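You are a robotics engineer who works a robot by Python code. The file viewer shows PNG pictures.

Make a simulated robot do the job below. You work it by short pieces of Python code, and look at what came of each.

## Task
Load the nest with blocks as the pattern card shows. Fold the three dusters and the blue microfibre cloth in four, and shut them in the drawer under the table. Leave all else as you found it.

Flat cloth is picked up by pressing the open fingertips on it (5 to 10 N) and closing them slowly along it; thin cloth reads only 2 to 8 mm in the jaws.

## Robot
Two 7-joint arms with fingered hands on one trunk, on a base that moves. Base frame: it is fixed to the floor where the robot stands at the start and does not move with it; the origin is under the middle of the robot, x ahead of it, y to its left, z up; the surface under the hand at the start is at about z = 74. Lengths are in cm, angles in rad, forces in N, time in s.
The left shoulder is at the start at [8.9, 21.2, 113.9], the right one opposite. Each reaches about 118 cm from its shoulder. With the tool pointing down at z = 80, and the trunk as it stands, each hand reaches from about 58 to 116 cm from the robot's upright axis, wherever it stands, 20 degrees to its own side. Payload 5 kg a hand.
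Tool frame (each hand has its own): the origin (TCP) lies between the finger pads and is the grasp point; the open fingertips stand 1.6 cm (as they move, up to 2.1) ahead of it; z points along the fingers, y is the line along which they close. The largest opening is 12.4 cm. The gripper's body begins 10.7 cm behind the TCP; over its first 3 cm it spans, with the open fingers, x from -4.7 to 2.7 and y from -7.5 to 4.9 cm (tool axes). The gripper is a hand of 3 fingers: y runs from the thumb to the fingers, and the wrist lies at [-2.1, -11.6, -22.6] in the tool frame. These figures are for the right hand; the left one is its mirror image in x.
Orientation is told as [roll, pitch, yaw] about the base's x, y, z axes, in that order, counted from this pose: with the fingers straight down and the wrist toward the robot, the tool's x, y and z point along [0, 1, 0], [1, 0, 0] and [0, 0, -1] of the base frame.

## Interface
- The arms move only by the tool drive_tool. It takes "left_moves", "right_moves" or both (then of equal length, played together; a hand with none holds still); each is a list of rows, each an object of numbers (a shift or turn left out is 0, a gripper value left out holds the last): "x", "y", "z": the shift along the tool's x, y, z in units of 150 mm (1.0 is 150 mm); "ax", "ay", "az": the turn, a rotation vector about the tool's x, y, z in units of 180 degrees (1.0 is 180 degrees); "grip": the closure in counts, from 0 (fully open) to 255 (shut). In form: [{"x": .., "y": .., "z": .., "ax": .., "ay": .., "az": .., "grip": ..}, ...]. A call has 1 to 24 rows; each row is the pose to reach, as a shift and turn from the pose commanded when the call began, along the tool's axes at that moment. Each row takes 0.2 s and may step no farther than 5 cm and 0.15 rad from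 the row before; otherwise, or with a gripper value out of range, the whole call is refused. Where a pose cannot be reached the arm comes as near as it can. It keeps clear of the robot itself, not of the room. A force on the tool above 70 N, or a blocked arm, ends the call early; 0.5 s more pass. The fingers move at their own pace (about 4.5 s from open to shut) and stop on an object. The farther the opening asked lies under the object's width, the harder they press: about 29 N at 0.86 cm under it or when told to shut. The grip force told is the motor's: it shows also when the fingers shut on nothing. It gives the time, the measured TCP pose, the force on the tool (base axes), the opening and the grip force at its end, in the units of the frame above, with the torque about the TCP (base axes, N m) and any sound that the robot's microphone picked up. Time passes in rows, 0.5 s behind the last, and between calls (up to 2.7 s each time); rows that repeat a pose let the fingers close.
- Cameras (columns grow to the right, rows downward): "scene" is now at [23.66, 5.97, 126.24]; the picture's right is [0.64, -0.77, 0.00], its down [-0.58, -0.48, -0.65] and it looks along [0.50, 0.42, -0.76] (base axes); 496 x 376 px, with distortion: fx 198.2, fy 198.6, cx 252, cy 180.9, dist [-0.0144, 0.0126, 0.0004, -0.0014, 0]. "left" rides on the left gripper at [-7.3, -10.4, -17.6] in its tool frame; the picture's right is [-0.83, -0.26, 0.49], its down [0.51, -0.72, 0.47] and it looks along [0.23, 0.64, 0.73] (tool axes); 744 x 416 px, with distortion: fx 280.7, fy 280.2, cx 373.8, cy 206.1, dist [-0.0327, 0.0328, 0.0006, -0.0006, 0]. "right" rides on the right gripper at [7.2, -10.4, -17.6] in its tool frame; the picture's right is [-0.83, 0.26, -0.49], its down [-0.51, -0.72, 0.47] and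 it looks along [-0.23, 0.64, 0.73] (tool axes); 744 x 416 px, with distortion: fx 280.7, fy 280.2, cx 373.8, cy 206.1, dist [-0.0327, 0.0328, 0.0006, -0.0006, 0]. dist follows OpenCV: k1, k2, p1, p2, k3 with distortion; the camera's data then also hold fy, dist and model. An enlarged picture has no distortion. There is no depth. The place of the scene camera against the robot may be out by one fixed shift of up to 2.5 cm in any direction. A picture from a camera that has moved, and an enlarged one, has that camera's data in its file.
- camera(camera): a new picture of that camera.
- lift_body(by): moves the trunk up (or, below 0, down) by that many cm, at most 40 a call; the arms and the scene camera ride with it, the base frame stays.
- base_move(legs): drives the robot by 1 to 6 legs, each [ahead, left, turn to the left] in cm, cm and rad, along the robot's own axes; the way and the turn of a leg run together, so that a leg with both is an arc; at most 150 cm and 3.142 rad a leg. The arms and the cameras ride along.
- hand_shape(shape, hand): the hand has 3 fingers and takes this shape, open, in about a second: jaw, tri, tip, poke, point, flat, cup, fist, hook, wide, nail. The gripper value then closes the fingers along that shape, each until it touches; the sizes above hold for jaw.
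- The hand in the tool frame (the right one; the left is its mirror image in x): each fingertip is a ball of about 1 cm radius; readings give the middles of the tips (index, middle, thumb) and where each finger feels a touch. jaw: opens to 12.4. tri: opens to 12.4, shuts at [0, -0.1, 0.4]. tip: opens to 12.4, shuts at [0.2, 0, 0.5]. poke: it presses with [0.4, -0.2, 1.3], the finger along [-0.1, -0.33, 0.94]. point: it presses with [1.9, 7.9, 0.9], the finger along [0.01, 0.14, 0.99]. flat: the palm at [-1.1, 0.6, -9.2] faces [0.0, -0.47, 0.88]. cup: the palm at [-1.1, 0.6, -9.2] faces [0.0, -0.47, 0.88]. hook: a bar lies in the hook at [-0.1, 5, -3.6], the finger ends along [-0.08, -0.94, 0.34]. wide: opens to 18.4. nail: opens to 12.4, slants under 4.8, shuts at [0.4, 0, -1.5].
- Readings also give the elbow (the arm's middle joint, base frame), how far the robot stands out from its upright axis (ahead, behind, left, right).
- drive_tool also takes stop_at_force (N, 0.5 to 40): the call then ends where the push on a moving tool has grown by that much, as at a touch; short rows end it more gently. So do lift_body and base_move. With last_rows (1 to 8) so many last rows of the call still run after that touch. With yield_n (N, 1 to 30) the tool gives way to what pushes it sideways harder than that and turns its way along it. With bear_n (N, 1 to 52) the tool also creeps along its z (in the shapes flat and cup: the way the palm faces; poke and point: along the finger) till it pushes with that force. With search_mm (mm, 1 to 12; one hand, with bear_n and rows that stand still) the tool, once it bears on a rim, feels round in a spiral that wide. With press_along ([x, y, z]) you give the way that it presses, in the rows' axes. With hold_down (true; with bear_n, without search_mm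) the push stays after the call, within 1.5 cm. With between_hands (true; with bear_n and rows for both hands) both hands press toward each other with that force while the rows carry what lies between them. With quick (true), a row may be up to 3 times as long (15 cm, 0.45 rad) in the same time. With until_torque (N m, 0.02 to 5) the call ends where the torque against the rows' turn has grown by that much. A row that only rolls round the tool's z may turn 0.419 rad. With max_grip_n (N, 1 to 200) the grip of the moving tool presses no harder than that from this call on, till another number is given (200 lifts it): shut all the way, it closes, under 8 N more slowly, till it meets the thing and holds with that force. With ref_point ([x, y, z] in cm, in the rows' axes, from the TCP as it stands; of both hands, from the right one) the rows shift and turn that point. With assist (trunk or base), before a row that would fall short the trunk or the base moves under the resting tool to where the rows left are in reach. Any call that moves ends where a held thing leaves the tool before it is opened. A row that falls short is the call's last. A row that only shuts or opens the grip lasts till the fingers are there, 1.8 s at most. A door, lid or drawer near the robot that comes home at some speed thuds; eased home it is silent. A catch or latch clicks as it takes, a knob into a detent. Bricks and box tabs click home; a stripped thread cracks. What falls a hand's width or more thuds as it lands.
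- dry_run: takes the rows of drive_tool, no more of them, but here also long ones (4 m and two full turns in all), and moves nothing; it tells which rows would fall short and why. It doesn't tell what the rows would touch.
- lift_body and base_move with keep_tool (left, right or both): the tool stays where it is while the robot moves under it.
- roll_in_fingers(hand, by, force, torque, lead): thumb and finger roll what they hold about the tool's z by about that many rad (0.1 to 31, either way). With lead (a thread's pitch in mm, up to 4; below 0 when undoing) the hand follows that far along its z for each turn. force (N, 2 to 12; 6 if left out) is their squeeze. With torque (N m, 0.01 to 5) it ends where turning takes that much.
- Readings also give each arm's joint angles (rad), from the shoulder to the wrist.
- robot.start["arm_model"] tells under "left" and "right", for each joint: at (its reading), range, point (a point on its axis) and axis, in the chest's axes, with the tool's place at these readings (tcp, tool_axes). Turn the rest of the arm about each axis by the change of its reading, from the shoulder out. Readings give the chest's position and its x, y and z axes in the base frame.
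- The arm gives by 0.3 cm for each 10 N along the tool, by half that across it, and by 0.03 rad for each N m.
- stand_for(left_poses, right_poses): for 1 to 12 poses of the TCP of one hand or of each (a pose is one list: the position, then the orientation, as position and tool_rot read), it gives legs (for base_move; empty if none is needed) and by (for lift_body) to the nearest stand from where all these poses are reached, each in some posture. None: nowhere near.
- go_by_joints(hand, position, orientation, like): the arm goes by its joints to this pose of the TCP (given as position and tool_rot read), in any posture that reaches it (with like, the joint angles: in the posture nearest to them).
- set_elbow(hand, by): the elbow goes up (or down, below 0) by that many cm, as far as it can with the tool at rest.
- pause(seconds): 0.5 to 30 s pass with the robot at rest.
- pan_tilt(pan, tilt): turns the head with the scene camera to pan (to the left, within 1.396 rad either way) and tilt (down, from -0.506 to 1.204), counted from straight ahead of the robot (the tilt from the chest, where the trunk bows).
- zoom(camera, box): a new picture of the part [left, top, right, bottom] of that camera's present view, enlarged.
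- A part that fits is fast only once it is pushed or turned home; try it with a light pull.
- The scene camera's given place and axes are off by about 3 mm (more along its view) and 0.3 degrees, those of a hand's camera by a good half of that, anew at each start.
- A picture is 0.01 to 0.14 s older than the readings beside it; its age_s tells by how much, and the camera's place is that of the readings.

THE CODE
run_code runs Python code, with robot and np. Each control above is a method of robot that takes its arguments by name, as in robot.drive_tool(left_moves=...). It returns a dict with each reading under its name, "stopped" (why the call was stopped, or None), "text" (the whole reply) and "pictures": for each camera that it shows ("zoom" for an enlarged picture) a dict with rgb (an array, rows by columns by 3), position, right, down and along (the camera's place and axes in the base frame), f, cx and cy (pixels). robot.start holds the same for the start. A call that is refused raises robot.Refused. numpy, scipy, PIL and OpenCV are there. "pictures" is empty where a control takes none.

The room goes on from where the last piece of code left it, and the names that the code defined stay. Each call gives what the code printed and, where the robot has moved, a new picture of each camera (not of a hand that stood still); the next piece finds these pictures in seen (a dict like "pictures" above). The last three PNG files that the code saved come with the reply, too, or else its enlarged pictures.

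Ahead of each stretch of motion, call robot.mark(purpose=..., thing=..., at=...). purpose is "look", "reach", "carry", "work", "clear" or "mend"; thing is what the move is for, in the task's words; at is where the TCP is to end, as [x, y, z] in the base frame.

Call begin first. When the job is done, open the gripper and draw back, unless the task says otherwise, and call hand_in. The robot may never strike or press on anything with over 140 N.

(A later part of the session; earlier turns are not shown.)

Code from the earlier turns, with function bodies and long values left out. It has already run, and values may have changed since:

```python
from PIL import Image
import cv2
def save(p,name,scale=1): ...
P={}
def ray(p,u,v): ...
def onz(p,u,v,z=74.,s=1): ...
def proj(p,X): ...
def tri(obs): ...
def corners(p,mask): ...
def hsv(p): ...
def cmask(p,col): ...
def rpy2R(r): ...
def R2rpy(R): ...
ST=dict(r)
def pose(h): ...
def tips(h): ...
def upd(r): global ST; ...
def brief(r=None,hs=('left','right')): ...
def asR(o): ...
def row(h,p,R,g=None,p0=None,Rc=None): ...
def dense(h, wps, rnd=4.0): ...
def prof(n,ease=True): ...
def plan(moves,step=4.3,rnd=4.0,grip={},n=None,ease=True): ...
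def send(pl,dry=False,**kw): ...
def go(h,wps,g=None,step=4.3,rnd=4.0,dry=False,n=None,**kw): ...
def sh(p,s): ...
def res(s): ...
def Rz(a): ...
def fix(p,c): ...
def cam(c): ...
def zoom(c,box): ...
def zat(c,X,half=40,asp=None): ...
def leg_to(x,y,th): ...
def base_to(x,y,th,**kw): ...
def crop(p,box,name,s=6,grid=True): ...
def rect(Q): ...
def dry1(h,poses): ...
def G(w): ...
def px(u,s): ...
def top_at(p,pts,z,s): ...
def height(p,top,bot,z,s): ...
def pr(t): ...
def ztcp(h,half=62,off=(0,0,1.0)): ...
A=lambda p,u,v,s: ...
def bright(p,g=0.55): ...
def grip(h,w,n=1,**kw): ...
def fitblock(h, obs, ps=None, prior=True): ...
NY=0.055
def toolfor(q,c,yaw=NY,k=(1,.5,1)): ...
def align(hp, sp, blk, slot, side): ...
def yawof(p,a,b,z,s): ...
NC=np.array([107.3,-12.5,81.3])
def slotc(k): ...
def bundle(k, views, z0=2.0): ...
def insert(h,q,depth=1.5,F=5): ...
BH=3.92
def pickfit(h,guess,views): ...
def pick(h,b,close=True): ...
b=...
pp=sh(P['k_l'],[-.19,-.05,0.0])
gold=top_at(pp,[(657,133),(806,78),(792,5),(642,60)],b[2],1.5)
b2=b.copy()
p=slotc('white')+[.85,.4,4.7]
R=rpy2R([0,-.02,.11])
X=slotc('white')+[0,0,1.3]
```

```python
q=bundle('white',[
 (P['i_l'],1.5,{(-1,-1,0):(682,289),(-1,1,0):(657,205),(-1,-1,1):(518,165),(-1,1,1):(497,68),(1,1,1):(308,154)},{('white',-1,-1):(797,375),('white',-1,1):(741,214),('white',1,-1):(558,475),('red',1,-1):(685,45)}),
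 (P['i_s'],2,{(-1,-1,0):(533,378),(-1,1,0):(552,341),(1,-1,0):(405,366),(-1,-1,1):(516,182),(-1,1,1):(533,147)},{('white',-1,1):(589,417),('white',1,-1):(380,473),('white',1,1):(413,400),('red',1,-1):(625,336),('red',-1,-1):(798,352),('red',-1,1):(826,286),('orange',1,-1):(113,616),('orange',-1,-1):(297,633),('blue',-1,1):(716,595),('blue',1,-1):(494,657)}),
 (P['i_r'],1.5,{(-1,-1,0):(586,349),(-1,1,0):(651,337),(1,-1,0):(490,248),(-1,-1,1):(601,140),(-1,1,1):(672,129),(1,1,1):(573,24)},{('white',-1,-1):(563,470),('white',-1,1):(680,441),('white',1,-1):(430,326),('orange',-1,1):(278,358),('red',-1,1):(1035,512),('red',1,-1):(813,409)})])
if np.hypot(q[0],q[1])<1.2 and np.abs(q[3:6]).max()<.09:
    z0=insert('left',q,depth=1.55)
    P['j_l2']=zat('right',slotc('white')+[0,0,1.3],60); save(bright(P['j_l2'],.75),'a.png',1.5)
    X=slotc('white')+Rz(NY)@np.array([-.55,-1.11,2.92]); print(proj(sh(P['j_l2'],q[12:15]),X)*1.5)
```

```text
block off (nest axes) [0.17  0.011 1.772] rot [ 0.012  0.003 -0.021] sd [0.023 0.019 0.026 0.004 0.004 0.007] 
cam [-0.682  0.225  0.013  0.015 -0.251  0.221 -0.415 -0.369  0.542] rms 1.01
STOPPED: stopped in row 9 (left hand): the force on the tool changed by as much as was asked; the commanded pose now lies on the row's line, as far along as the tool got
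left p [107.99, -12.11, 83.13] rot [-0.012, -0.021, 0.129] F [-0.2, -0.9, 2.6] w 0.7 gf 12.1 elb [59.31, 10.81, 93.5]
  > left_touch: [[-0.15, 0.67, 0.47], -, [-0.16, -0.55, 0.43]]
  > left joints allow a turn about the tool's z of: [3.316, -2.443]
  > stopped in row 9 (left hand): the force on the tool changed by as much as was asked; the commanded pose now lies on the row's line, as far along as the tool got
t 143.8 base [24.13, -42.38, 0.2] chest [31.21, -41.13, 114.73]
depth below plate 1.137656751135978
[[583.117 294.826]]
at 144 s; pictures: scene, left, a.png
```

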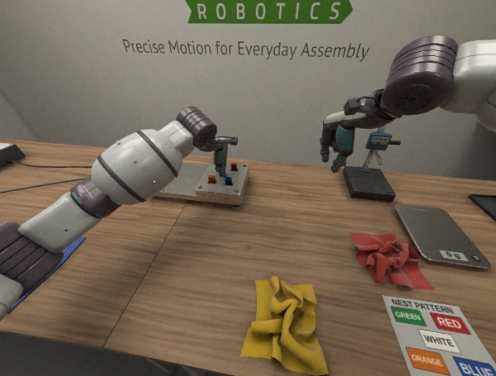

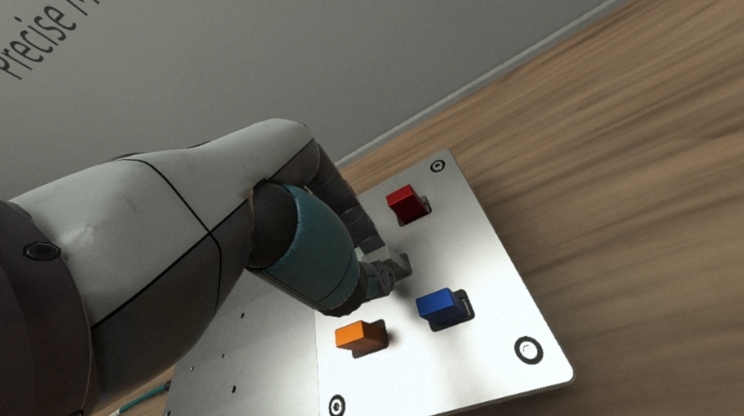

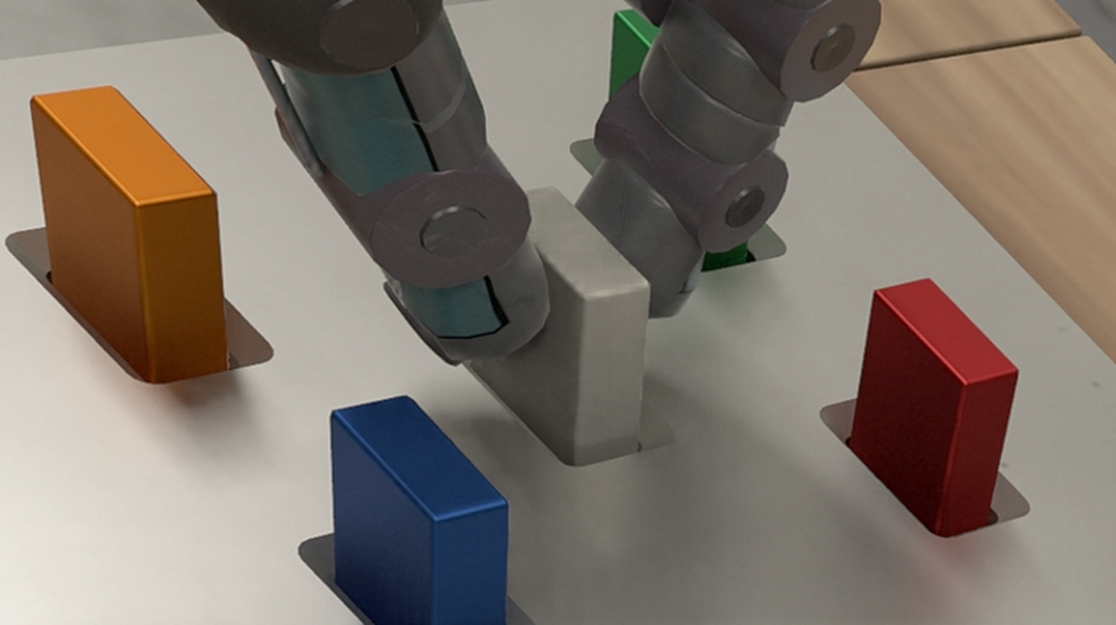

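```python
brief()
Image.open('t.png').save('a.png')
P['y_s0']=zoom('scene',[215,256,375,376]); save(P['y_s0'],'b.png',2)
P['r_s0']=zoom('scene',[335,210,455,300]); save(P['r_s0'],'c.png',2)
```

```text
STOPPED: stopped in row 9 (left hand): the force on the tool changed by as much as was asked; the commanded pose now lies on the row's line, as far along as the tool got
left p [107.99, -12.11, 83.13] rot [-0.012, -0.021, 0.129] F [-0.2, -0.9, 2.6] w 0.7 gf 12.1 elb [59.31, 10.81, 93.5]
right p [98.15, -46.73, 97.97] rot [0.005, 0.0, 0.408] F [0.4, -0.2, 0.2] w 2.61 gf 0.0 elb [71.2, -94.11, 122.61]
  > left_touch: [[-0.15, 0.67, 0.47], -, [-0.16, -0.55, 0.43]]
  > left joints allow a turn about the tool's z of: [3.316, -2.443]
  > stopped in row 9 (left hand): the force on the tool changed by as much as was asked; the commanded pose now lies on the row's line, as far along as the tool got
t 143.8 base [24.13, -42.38, 0.2] chest [31.21, -41.13, 114.73]
at 144 s; pictures: a.png, b.png, c.png
```

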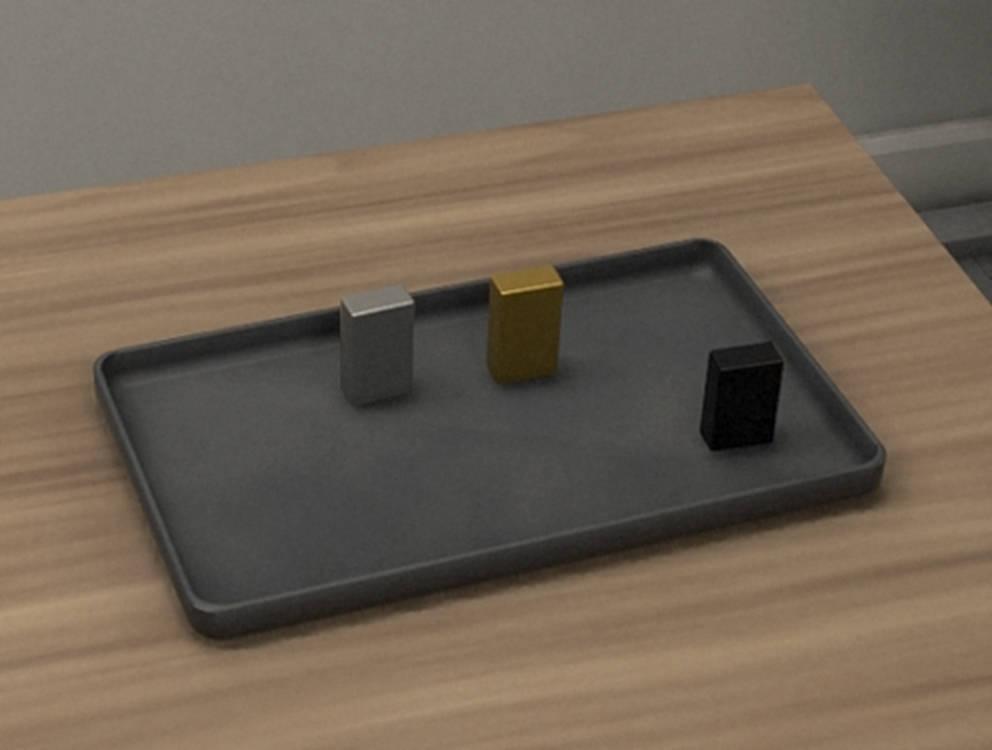

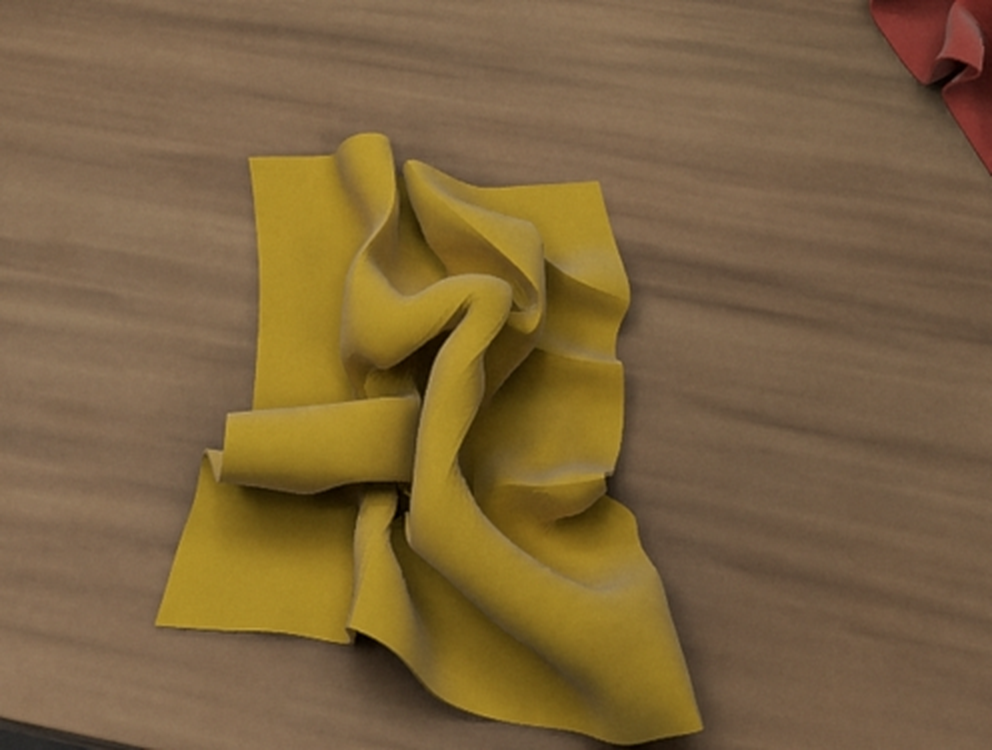

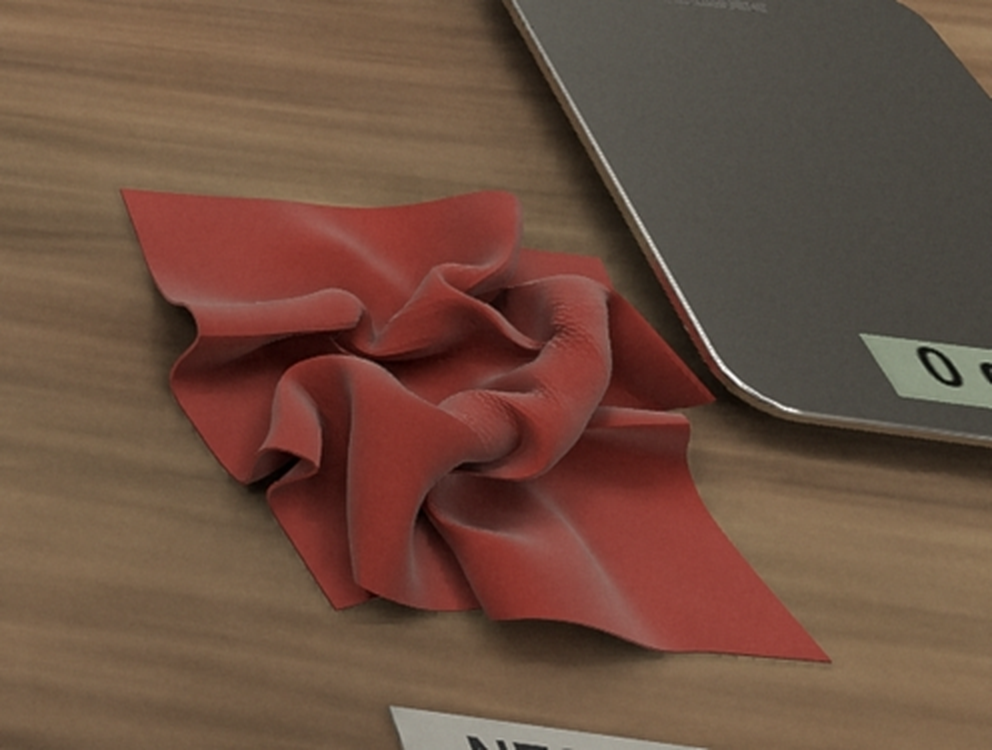

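```python
YC={k:onz(P['y_s0'],px(u,2),px(v,2),74.3) for k,(u,v) in dict(fl=(249,157),fr=(599,181),nr=(704,729),nl=(156,627)).items()}; print(YC)
RCn={k:onz(P['r_s0'],px(u,2),px(v,2),74.3) for k,(u,v) in dict(fl=(120,189),fr=(604,257),nr=(831,661),nl=(336,610)).items()}; print(RCn)
print('edge',[onz(P['y_s0'],px(u,2),px(v,2),74.1) for u,v in [(0,719),(140,750)]])
robot.mark(purpose='clear',thing='white block',at=[92,-4,93])
r=grip('left',2.1,1); print(r['left_width'])
p,R=pose('left')
r=go('left',[(p+[0,0,9],None),([92,-4,93],[0,0,-.3])],step=3.6,rnd=2); brief(hs=['left'])
P['chk']=zat('scene',NC+[0,0,1],30); save(P['chk'],'a.png',2)
robot.mark(purpose='reach',thing='yellow duster',at=[61,-33,75.6])
r=base_to(3,-36,.055); brief()
upd(robot.pan_tilt(pan=0.0,tilt=0.9))
upd(robot.hand_shape(shape='jaw',hand='left')); upd(robot.hand_shape(shape='jaw',hand='right'))
```

```text
{'fl': array([ 74.248, -31.045,  74.3  ]), 'fr': array([ 76.241, -45.565,  74.3  ]), 'nr': array([ 59.878, -48.308,  74.3  ]), 'nl': array([ 58.76 , -30.928,  74.3  ])}
{'fl': array([ 95.13, -57.89,  74.3 ]), 'fr': array([ 95.558, -75.139,  74.3  ]), 'nr': array([ 81.128, -76.22 ,  74.3  ]), 'nl': array([ 79.691, -61.768,  74.3  ])}
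edge [array([ 55.66, -26.64,  74.1 ]), array([ 55.875, -31.143,  74.1  ])]
2.15
left p [91.98, -4.05, 92.93] rot [0.007, -0.005, -0.297] F [0.1, -0.3, 0.8] w 2.15 gf 0.0 elb [46.01, 22.09, 98.7]
  > left joints allow a turn about the tool's z of: [3.316, -2.618]
t 147.7 base [24.13, -42.38, 0.2] chest [31.25, -41.11, 114.71]
left p [75.79, -7.93, 92.92] rot [0.007, -0.004, -0.441] F [0.0, -0.4, 0.6] w 2.15 gf 0.1 elb [34.09, 24.61, 98.68]
right p [75.76, -51.09, 97.94] rot [0.005, 0.0, 0.264] F [0.2, -0.1, 0.0] w 2.61 gf 0.1 elb [42.11, -94.11, 122.59]
t 150.0 base [3.5, -36.38, 0.058] chest [10.32, -35.83, 114.71]
at 153 s; pictures: scene, right, left, a.png
```

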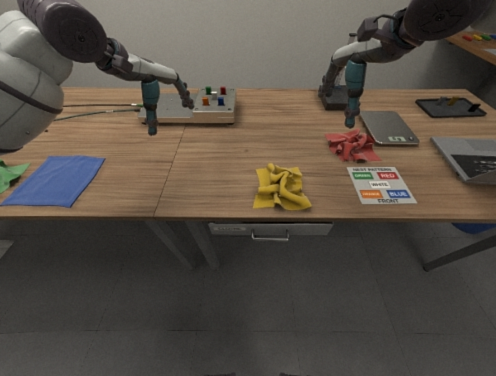

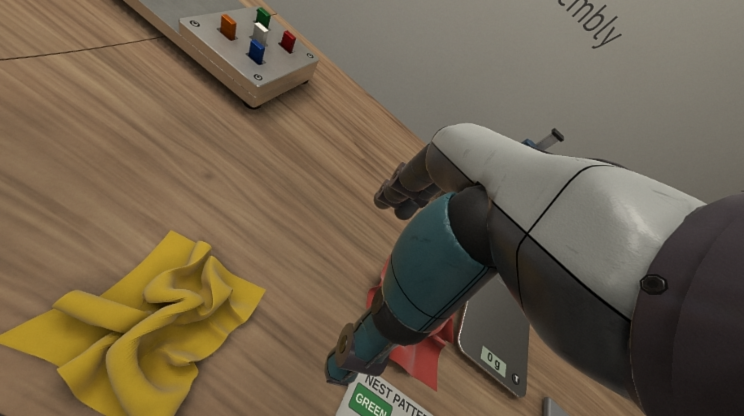

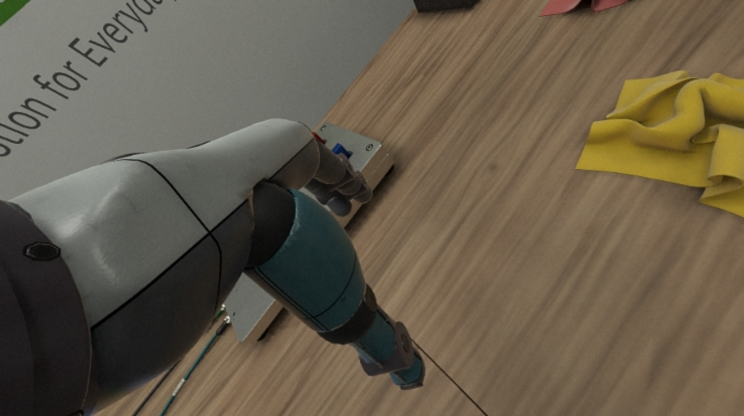

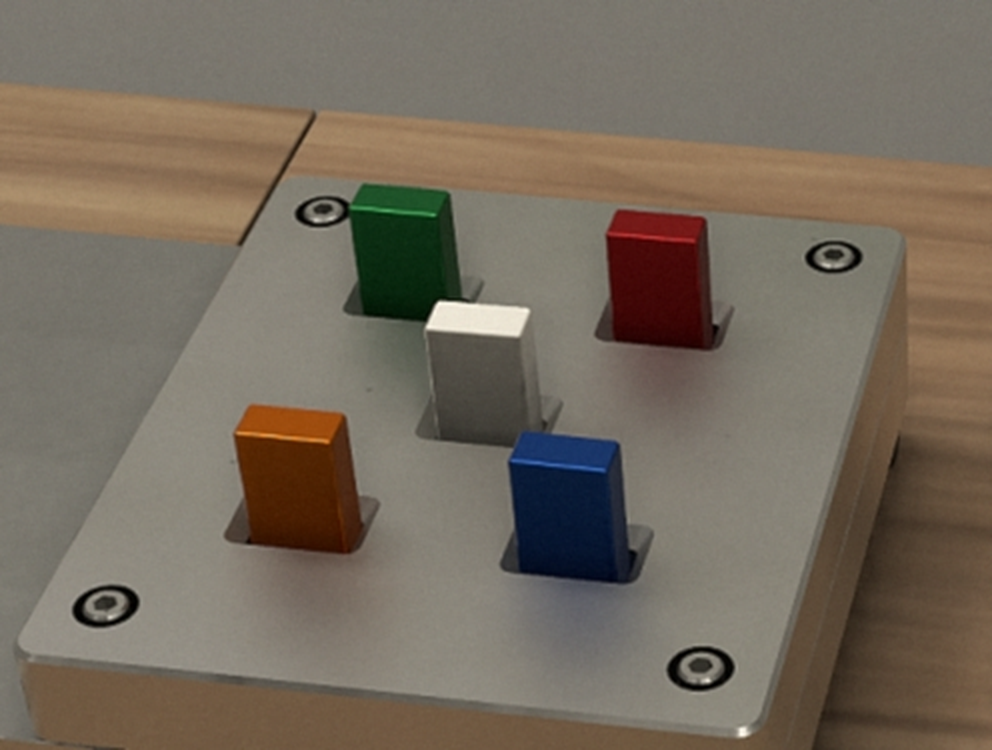

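```python
ZT=74.2
def topview(p,c,half=17,z=ZT,ppc=24,grid=True,gam=.8,marks=()):
    n=int(2*half*ppc); jj,ii=np.meshgrid(np.arange(n),np.arange(n))
    X=np.stack([c[0]+half-(ii+.5)/ppc,c[1]+half-(jj+.5)/ppc,np.full(ii.shape,z)],-1).reshape(-1,3)
    d=X-np.array(p['position']); a=d@np.array(p['along']); x=d@np.array(p['right'])/a; y=d@np.array(p['down'])/a
    if 'dist' in p:
        k1,k2,p1,p2,_=p['dist']; r2=x*x+y*y; s=1+k1*r2+k2*r2*r2
        x,y=x*s+2*p1*x*y+p2*(r2+2*x*x),y*s+p1*(r2+2*y*y)+2*p2*x*y
    u=x*p['f']+p['cx']; v=y*p.get('fy',p['f'])+p['cy']; u[a<=0]=-9
    im=cv2.remap(bright(p,gam)['rgb'],u.reshape(n,n).astype(np.float32),v.reshape(n,n).astype(np.float32),cv2.INTER_CUBIC)
    tp=lambda X:(int((c[1]+half-X[1])*ppc),int((c[0]+half-X[0])*ppc))
    if grid:
        for gx in range(int(np.ceil((c[0]-half)/5))*5,int(c[0]+half)+1,5):
            cv2.putText(im,str(gx),(2,tp((gx,0))[1]+4),0,.45,(255,255,255),1)
            for gy in range(int(np.ceil((c[1]-half)/5))*5,int(c[1]+half)+1,5):
                cv2.drawMarker(im,tp((gx,gy)),(255,255,255),cv2.MARKER_CROSS,6,1)
        for gy in range(int(np.ceil((c[1]-half)/5))*5,int(c[1]+half)+1,5): cv2.putText(im,str(gy),(tp((0,gy))[0]-12,14),0,.45,(255,255,255),1)
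    for m in marks: cv2.circle(im,tp(m),int(ppc*.95),(255,0,255),1)
    return im
def zbox(c,ctr,half=17,z=ZT):
    p=cam(c); Q=np.array([[ctr[0]+a*half,ctr[1]+b*half,z] for a in(-1,1) for b in(-1,1)]); uv=proj(p,Q); H,W=p['rgb'].shape[:2]
    b=[max(0,uv[:,0].min()),max(0,uv[:,1].min()),min(W,uv[:,0].max()),min(H,uv[:,1].max())]
    return zoom(c,[round(x) for x in b])
def tv(c,ctr,name,half=17,z=ZT,ppc=22,**k):
    p=zbox(c,ctr,half,z); Image.fromarray(topview(p,ctr,half,z,ppc,**k)).save(name); return p
def cornerpose(c,yaw,inset=3.2,h='left'):
    R=rpy2R([0,0,yaw]); return np.array([c[0]+inset*np.cos(yaw),c[1]+inset*np.sin(yaw),ZT+1.6]),R
pL,RL=cornerpose(YC['nl'],-.7); pR,RR=cornerpose(YC['nr'],.8)
def tipxy(h,p,R,w):
    sg=-1 if h=='left' else 1
    return [p+R@np.array(t) for t in ([sg*.85,w/2+1,0],[-sg*1.6,w/2+1,0],[0,-w/2-1,0])]
P['y1']=tv('scene',(67,-39),'a.png',13,ppc=28,marks=tipxy('left',pL,RL,3)+tipxy('right',pR,RR,3))
print(pL,pR)
r=robot.dry_run(left_moves=[row('left',pL+[0,0,6],RL),row('left',pL,RL),row('left',pL+[4,5,24],rpy2R([0,0,-.4]))],right_moves=[row('right',pR+[0,0,6],RR),row('right',pR,RR),row('right',pR+[4,-2,24],rpy2R([0,0,.5]))]); print(r['text'])
```

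```text
[ 61.208 -32.989  75.8  ] [ 62.108 -46.012  75.8  ]
every row is in reach
left fingertips at the last pose, as now bent (base frame): [[71.4, -31.6, 99.4], [72.4, -29.3, 99.3], [58.5, -25.1, 99.6]]
right fingertips at the last pose, as now bent (base frame): [[71.6, -44.1, 99.3], [73.1, -45.9, 99.3], [59.7, -51.5, 99.6]]
at 156 s; pictures: scene, a.png
```

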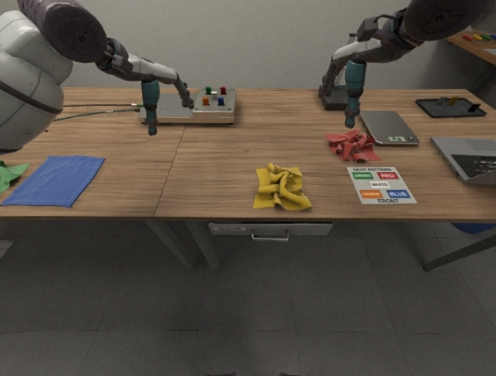

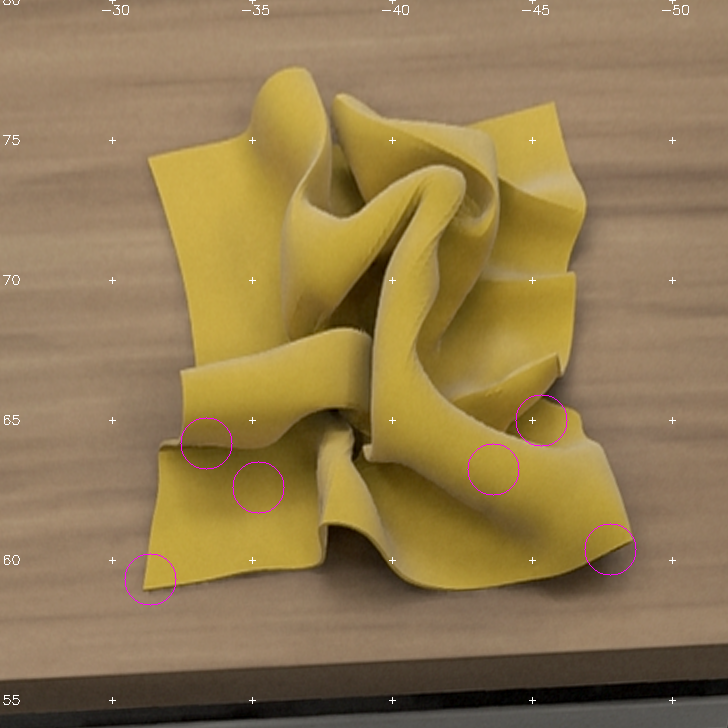

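```python
robot.mark(purpose='reach',thing='yellow duster, near corners',at=[60.5,-33.6,75.7])
RL=rpy2R([0,0,-1.05]); RR=rpy2R([0,0,.8])
pl=plan({'left':[([64,-26,88],[0,0,-.9]),([58.3,-33.6,80.5],RL)],'right':[([64,-54,90],[0,0,.7]),([59,-52,83],RR)]},step=2.8,rnd=3,grip={'left':G(2.4),'right':G(3.0)})
r=send(pl); brief(); print(r['left_fingertips'],r['right_fingertips'])
P['y_l']=zat('left',[61,-34,75],110); save(bright(P['y_l'],.8),'a.png',1.3)
P['y_r']=zat('right',[61,-45,75.5],130); save(bright(P['y_r'],.8),'b.png',1.3)
print(proj(P['y_l'],[[58.85,-31.05,74.3]])*1.3, proj(P['y_r'],[[59.45,-48,75.8]])*1.3)
```

```text
left p [58.25, -33.57, 80.56] rot [0.003, 0.0, -1.052] F [0.2, -0.3, 0.3] w 2.5 gf 0.1 elb [37.81, 16.0, 88.5]
right p [58.99, -52.0, 82.96] rot [-0.005, 0.0, 0.796] F [0.4, -0.3, 0.4] w 2.92 gf 0.2 elb [33.19, -100.4, 115.1]
  > left joints allow a turn about the tool's z of: [3.491, -1.222]
  > right joints allow a turn about the tool's z of: [0.698, -3.665]
t 159.7 base [3.49, -36.37, 0.058] chest [10.25, -35.83, 114.74]
[[-0.83, 2.12, 0.56], [1.52, 2.26, 0.45], [0.02, -2.25, 0.25]] [[0.91, 2.34, 0.38], [-1.58, 2.35, 0.47], [-0.03, -2.65, 0.43]]
[[564.071 428.481]] [[478.423 374.246]]
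at 160 s; pictures: scene, right, left, a.png, b.png
```

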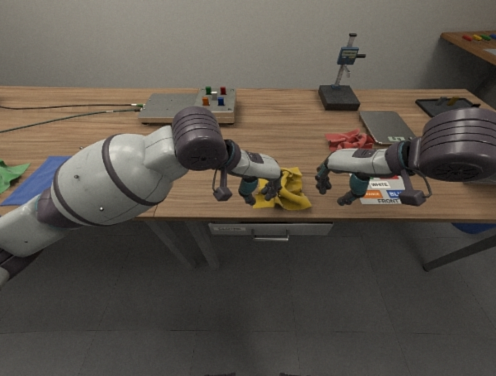

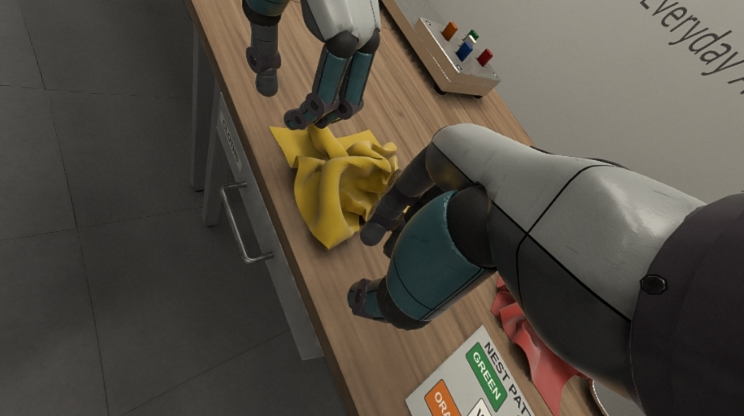

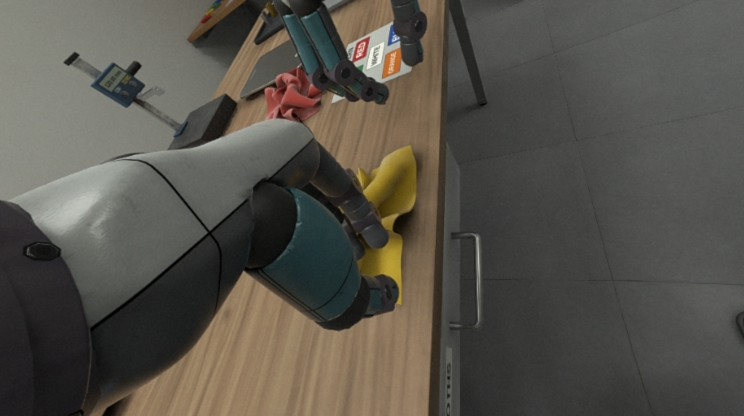

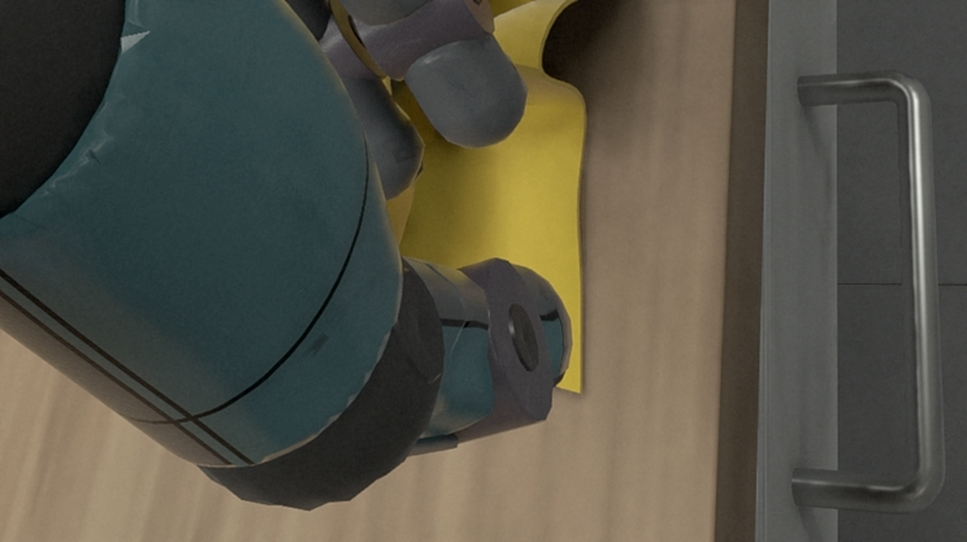

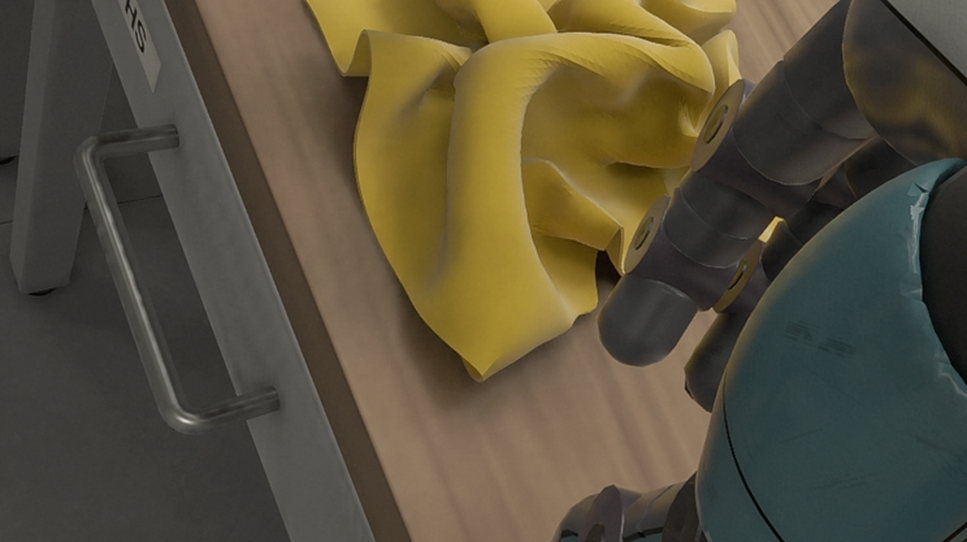

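```python
print(onz(P['y_l'],px(581,1.3),px(393,1.3),74.3), tri([A(P['y_l'],581,393,1.3),(cam('right'),270,127)]))
a=zat('left',[60.5,-46.5,75.5],60); b=zat('right',[60.2,-47,75.5],55)
Image.fromarray(np.vstack([bright(a,.7)['rgb'],bright(b,.7)['rgb']])).save('a.png')
print('handle',tri([A(P['y_l'],915,88,1.3),A(P['y_r'],183,418,1.3)]),tri([A(P['y_l'],925,492,1.3),A(P['y_r'],92,152,1.3)]),tri([A(P['y_l'],798,91,1.3),A(P['y_r'],278,399,1.3)]))
```

```text
[ 58.585 -31.781  74.3  ] (array([ 58.463, -31.722,  74.704]), [0.07002319025197037, 0.07002319025196824])
handle (array([ 54.902, -43.418,  62.697]), [0.19897259998059222, 0.1989725999806016]) (array([ 54.494, -32.168,  62.138]), [0.15415071225854934, 0.1541507122585437]) (array([ 58.383, -43.507,  62.476]), [0.06526173712790026, 0.06526173712789315])
at 160 s; pictures: a.png
```

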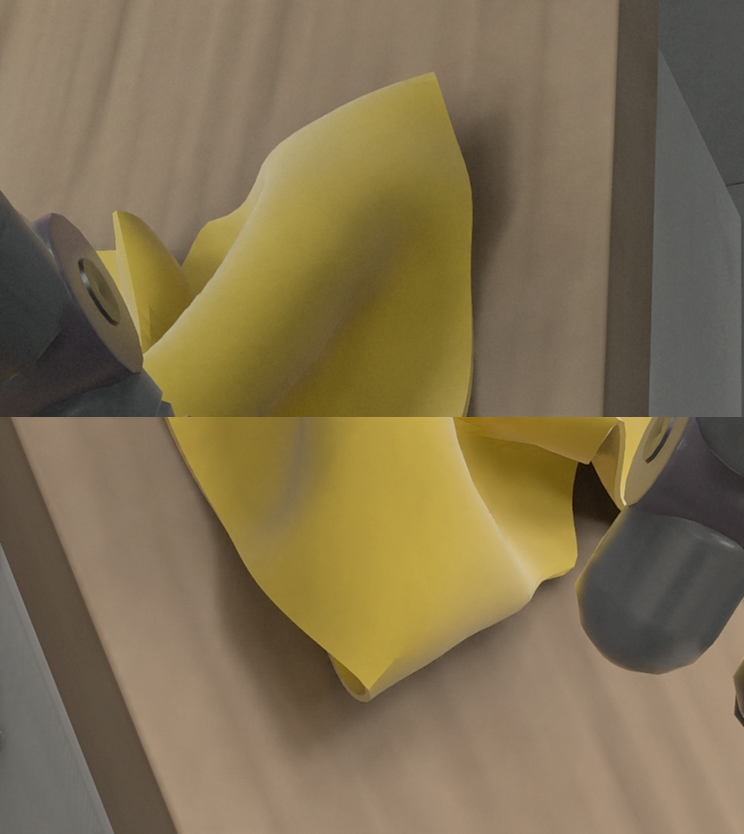

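```python
robot.mark(purpose='reach',thing='yellow duster, far corners',at=[71.3,-33.85,75.7])
RL=rpy2R([0,0,.28]); RR=rpy2R([0,0,.6])
pl=plan({'left':[([64,-32,84],[0,0,-.4]),([71.3,-33.85,82],RL),([71.3,-33.85,78.5],RL)],'right':[([73,-58,86],RR)]},step=3.4,rnd=2,grip={'right':G(2.4)})
r=send(pl); brief()
p=zat('left',[72,-34,75],110); save(bright(p,.8),'a.png',1.3); P['y_l']=p
T=tips('left'); T[:,2]=74.3
Image.fromarray(topview(p,(72,-35),8,74.3,40,marks=T)).save('b.png')
```

```text
left p [71.29, -33.85, 78.36] rot [-0.004, 0.004, 0.281] F [-0.1, 0.1, 0.3] w 2.54 gf 0.1 elb [44.19, 2.99, 84.02]
right p [73.04, -57.98, 85.92] rot [0.005, 0.003, 0.604] F [0.2, 0.0, 0.1] w 2.57 gf 0.1 elb [35.91, -98.99, 116.5]
  > left joints allow a turn about the tool's z of: [4.538, -0.175]
  > right joints allow a turn about the tool's z of: [2.443, -3.316]
t 163.3 base [3.49, -36.37, 0.058] chest [10.28, -35.81, 114.7]
at 163 s; pictures: scene, right, left, a.png, b.png
```

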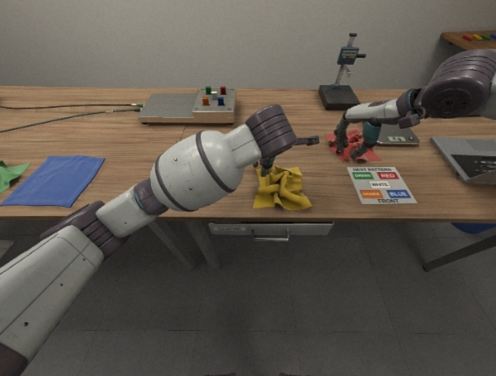

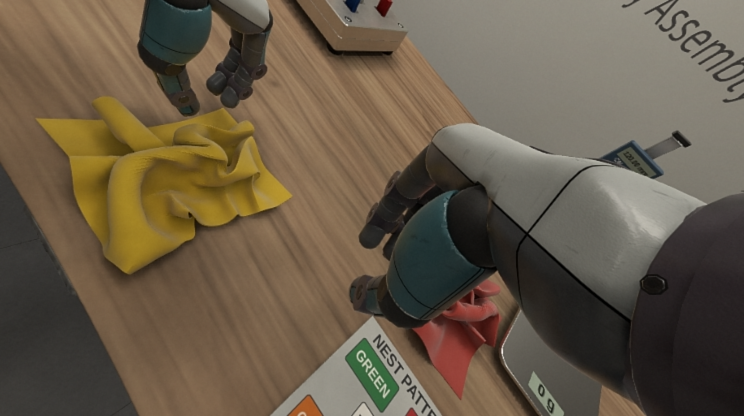

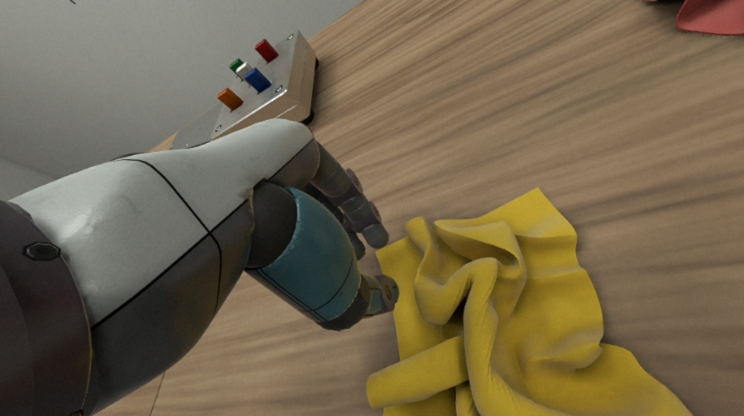

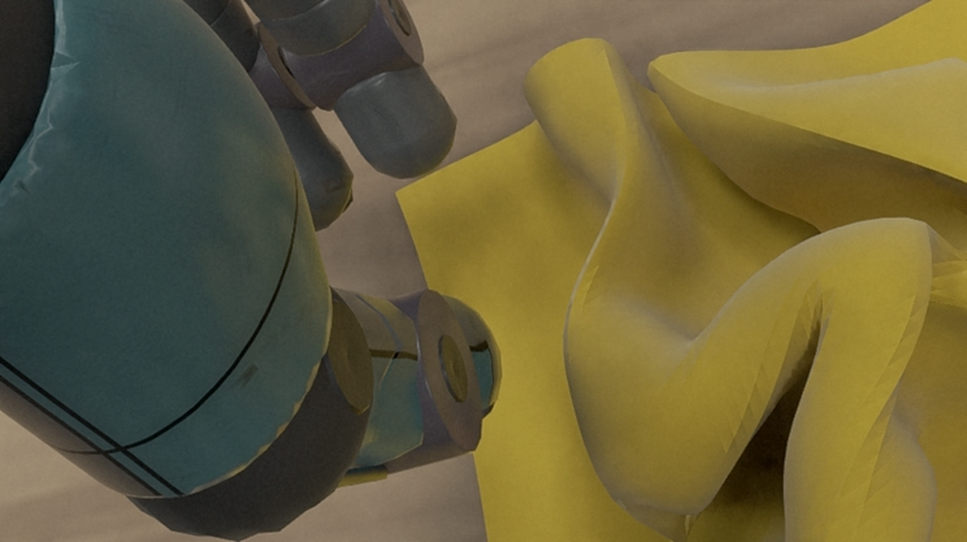

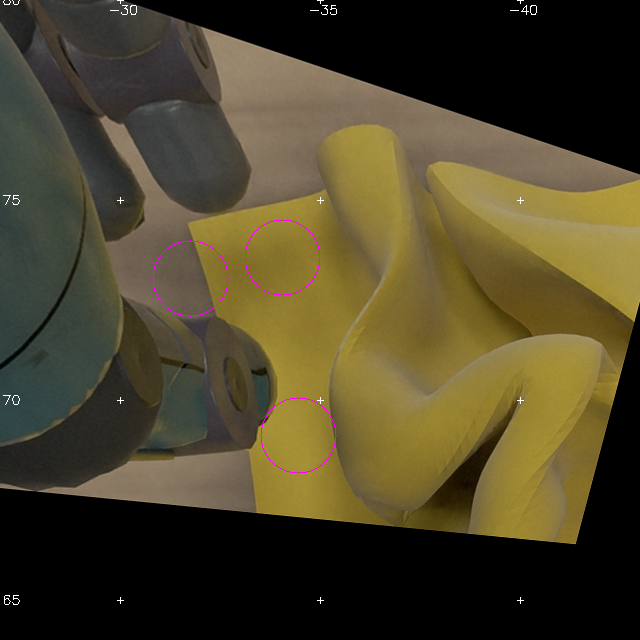

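```python
def touch(h,xy=None,zmin=74.9,F=3,R=None):
    p,R0_=pose(h); R=R0_ if R is None else R; xy=p[:2] if xy is None else xy
    rows=[]; z=p[2]
    if z>76.9: rows.append((np.r_[xy,(z+76.5)/2],R,None)); rows.append((np.r_[xy,76.5],R,None)); z=76.5
    while z>zmin: z-=0.35; rows.append((np.r_[xy,z],R,None))
    return send({h:rows},stop_at_force=F)
def pinch(hs,w0,F=7,n=8,gN=25):
    hs=[hs] if isinstance(hs,str) else hs
    rows=[dict()]*3+[dict(grip=G(w)) for w in np.linspace(w0,0,n+1)[1:]]+[dict(grip=255.)]*2
    return upd(robot.drive_tool(**{h+'_moves':rows for h in hs},bear_n=F,max_grip_n=gN))
r=touch('left',[71.3,-33.75]); brief(hs=['left'])
robot.mark(purpose='work',thing='yellow duster, pinch the far-left corner',at=list(pose('left')[0]))
r=pinch('left',2.4); brief(hs=['left']); print(r['left_fingertips'])
save(bright(ztcp('left',110),.8),'a.png',1.3)
save(bright(zat('right',pose('left')[0],70),.8),'b.png',1.3)
```

```text
STOPPED: stopped in row 6 (left hand): the force on the tool changed by as much as was asked; the commanded pose now lies on the row's line, as far along as the tool got
left p [71.33, -33.71, 75.8] rot [-0.004, 0.004, 0.281] F [0.0, -0.5, 1.1] w 2.54 gf 0.1 elb [43.0, 3.32, 83.0]
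  > left joints allow a turn about the tool's z of: [4.538, -0.175]
  > stopped in row 6 (left hand): the force on the tool changed by as much as was asked; the commanded pose now lies on the row's line, as far along as the tool got
t 165.4 base [3.49, -36.37, 0.058] chest [10.23, -35.81, 114.7]
left p [71.39, -33.66, 75.57] rot [-0.008, 0.0, 0.283] F [0.4, 1.8, 8.1] w 0.35 gf 24.6 elb [42.82, 3.39, 82.8]
  > left_mean force: [-0.04, -0.07, 5.96]
  > right_mean force: [0.2, -0.3, 0.05]
  > left joints allow a turn about the tool's z of: [4.538, -1.396]
t 168.7 base [3.49, -36.37, 0.058] chest [10.24, -35.75, 114.72]
[[-0.93, 0.59, 0.44], [1.41, 0.58, 0.13], [0.18, -0.26, -0.01]]
at 169 s; pictures: scene, left, a.png, b.png
```

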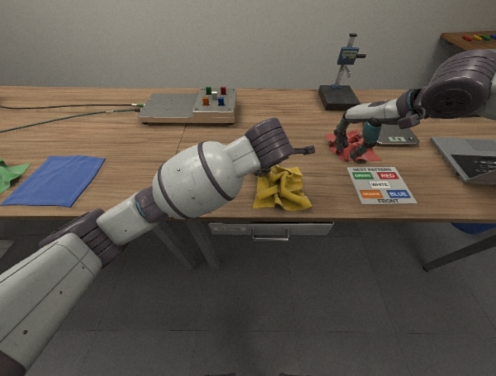

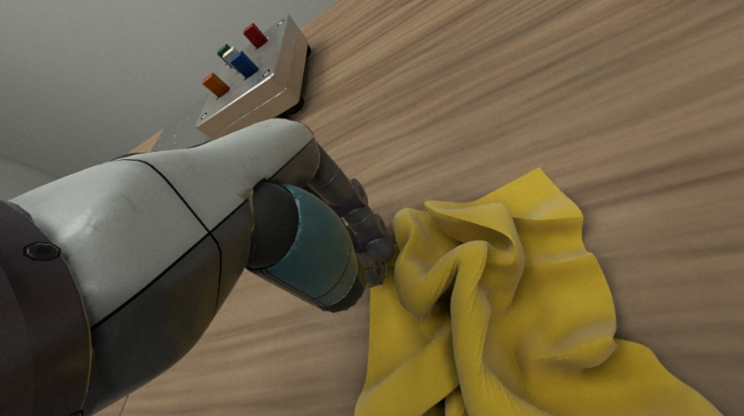

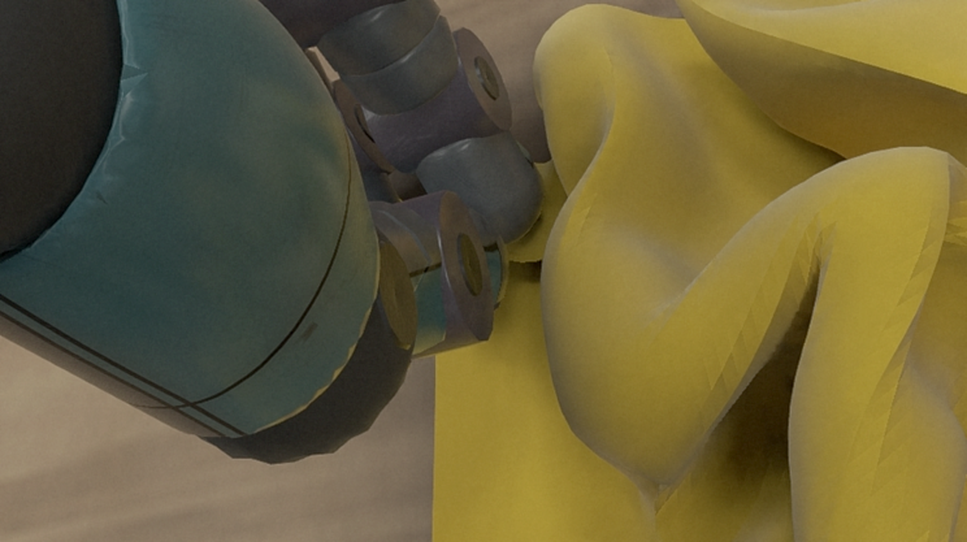

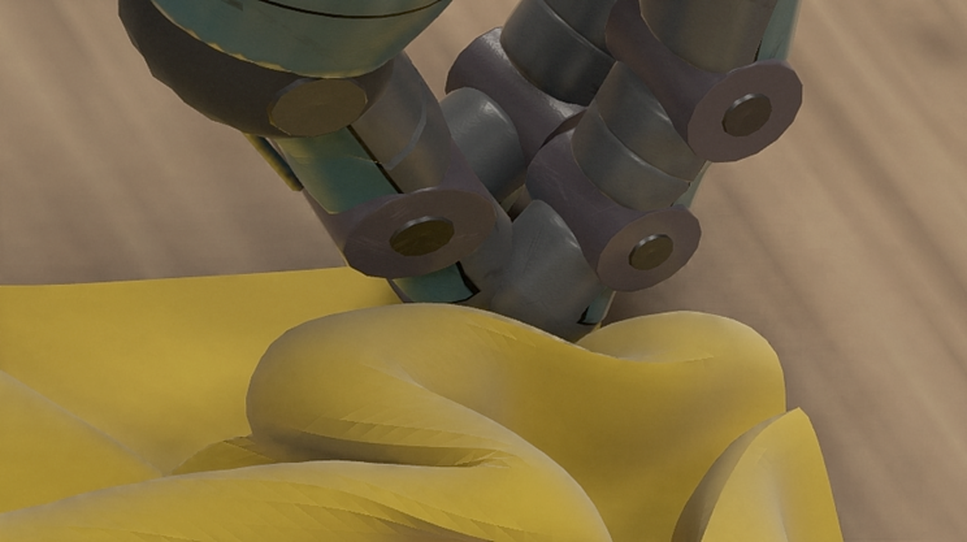

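```python
robot.mark(purpose='work',thing='yellow duster, spread the far edge',at=[72,-28,79])
p,R=pose('left')
r=go('left',[(p+[0,0,2],None),([72,-28,79],[0,0,.0])],step=1.3,rnd=1); brief(hs=['left']); print(r['left_fingertips'])
save(bright(ztcp('left',130),.8),'a.png',1.3)
save(bright(zat('right',pose('left')[0]-[0,0,2],90),.8),'b.png',1.3)
```

```text
STOPPED: stopped in row 4 (left hand): the held thing left the tool; the commanded pose is now the measured one
left p [71.55, -32.46, 77.62] rot [0.002, -0.002, 0.22] F [-0.1, -0.3, 0.6] w 0.0 gf 9.6 elb [43.01, 4.72, 83.81]
  > left joints allow a turn about the tool's z of: [4.363, -1.396]
  > stopped in row 4 (left hand): the held thing left the tool; the commanded pose is now the measured one
t 169.6 base [3.49, -36.37, 0.058] chest [10.29, -35.79, 114.68]
[[-0.9, 0.82, 0.61], [1.62, 0.81, 0.5], [0.09, -0.85, 0.41]]
at 170 s; pictures: scene, left, a.png, b.png
```

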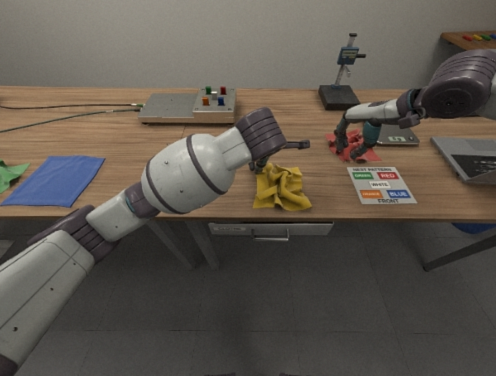

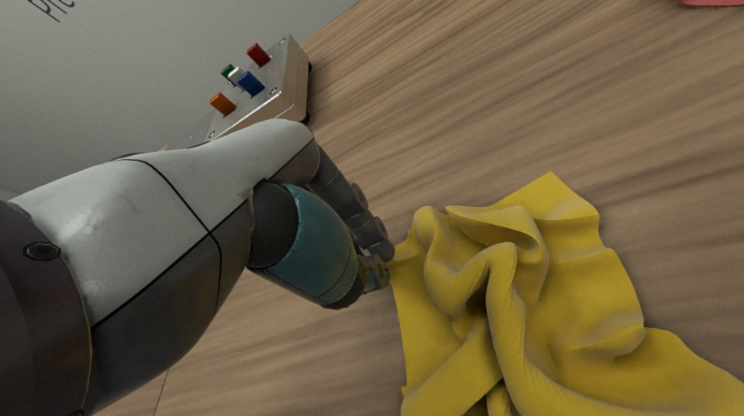

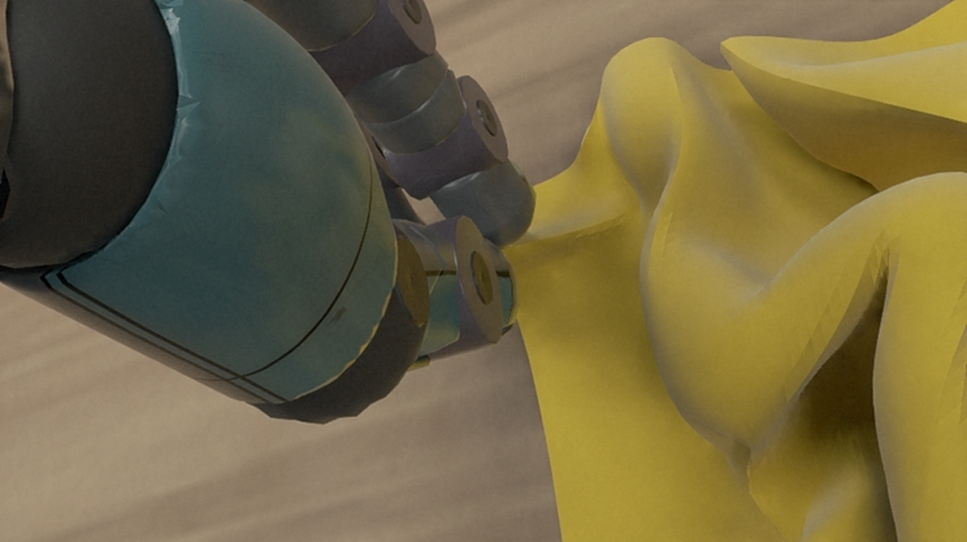

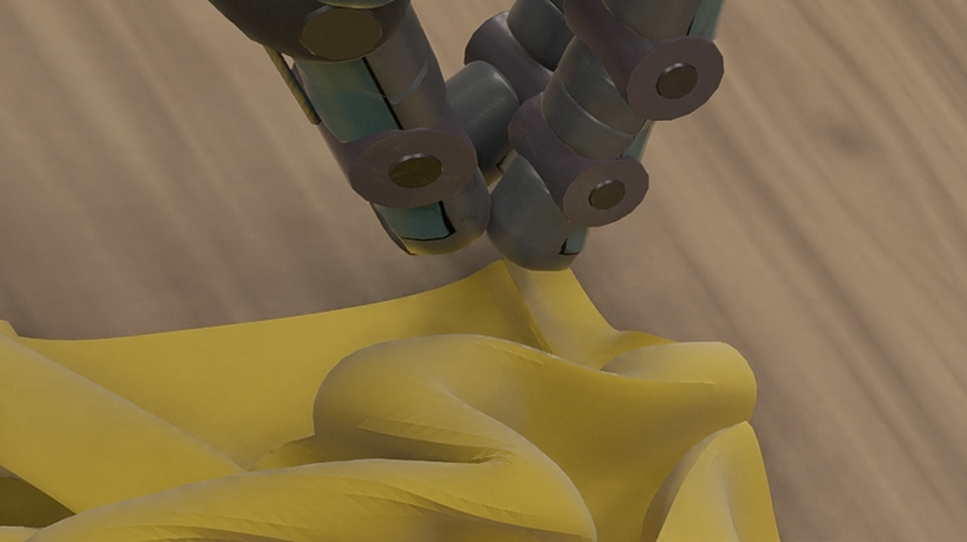

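```python
a=zat('right',pose('left')[0]-[0,0,1.5],50); save(bright(a,.7),'a.png',1.3)
b=zat('scene',pose('left')[0]-[0,0,1.5],35); save(bright(b,.7),'b.png',1.6)
c=ztcp('left',60,(0,0,2)); save(bright(c,.7),'c.png',1.3)
print(tips('left'), proj(a,tips('left'))*1.3)
```

```text
[[ 72.548 -33.158  77.01 ]
 [ 71.988 -30.701  77.125]
 [ 70.701 -32.557  77.208]] [[600.398 257.47 ]
 [461.315  96.056]
 [408.152 214.966]]
at 170 s; pictures: a.png, b.png, c.png
```

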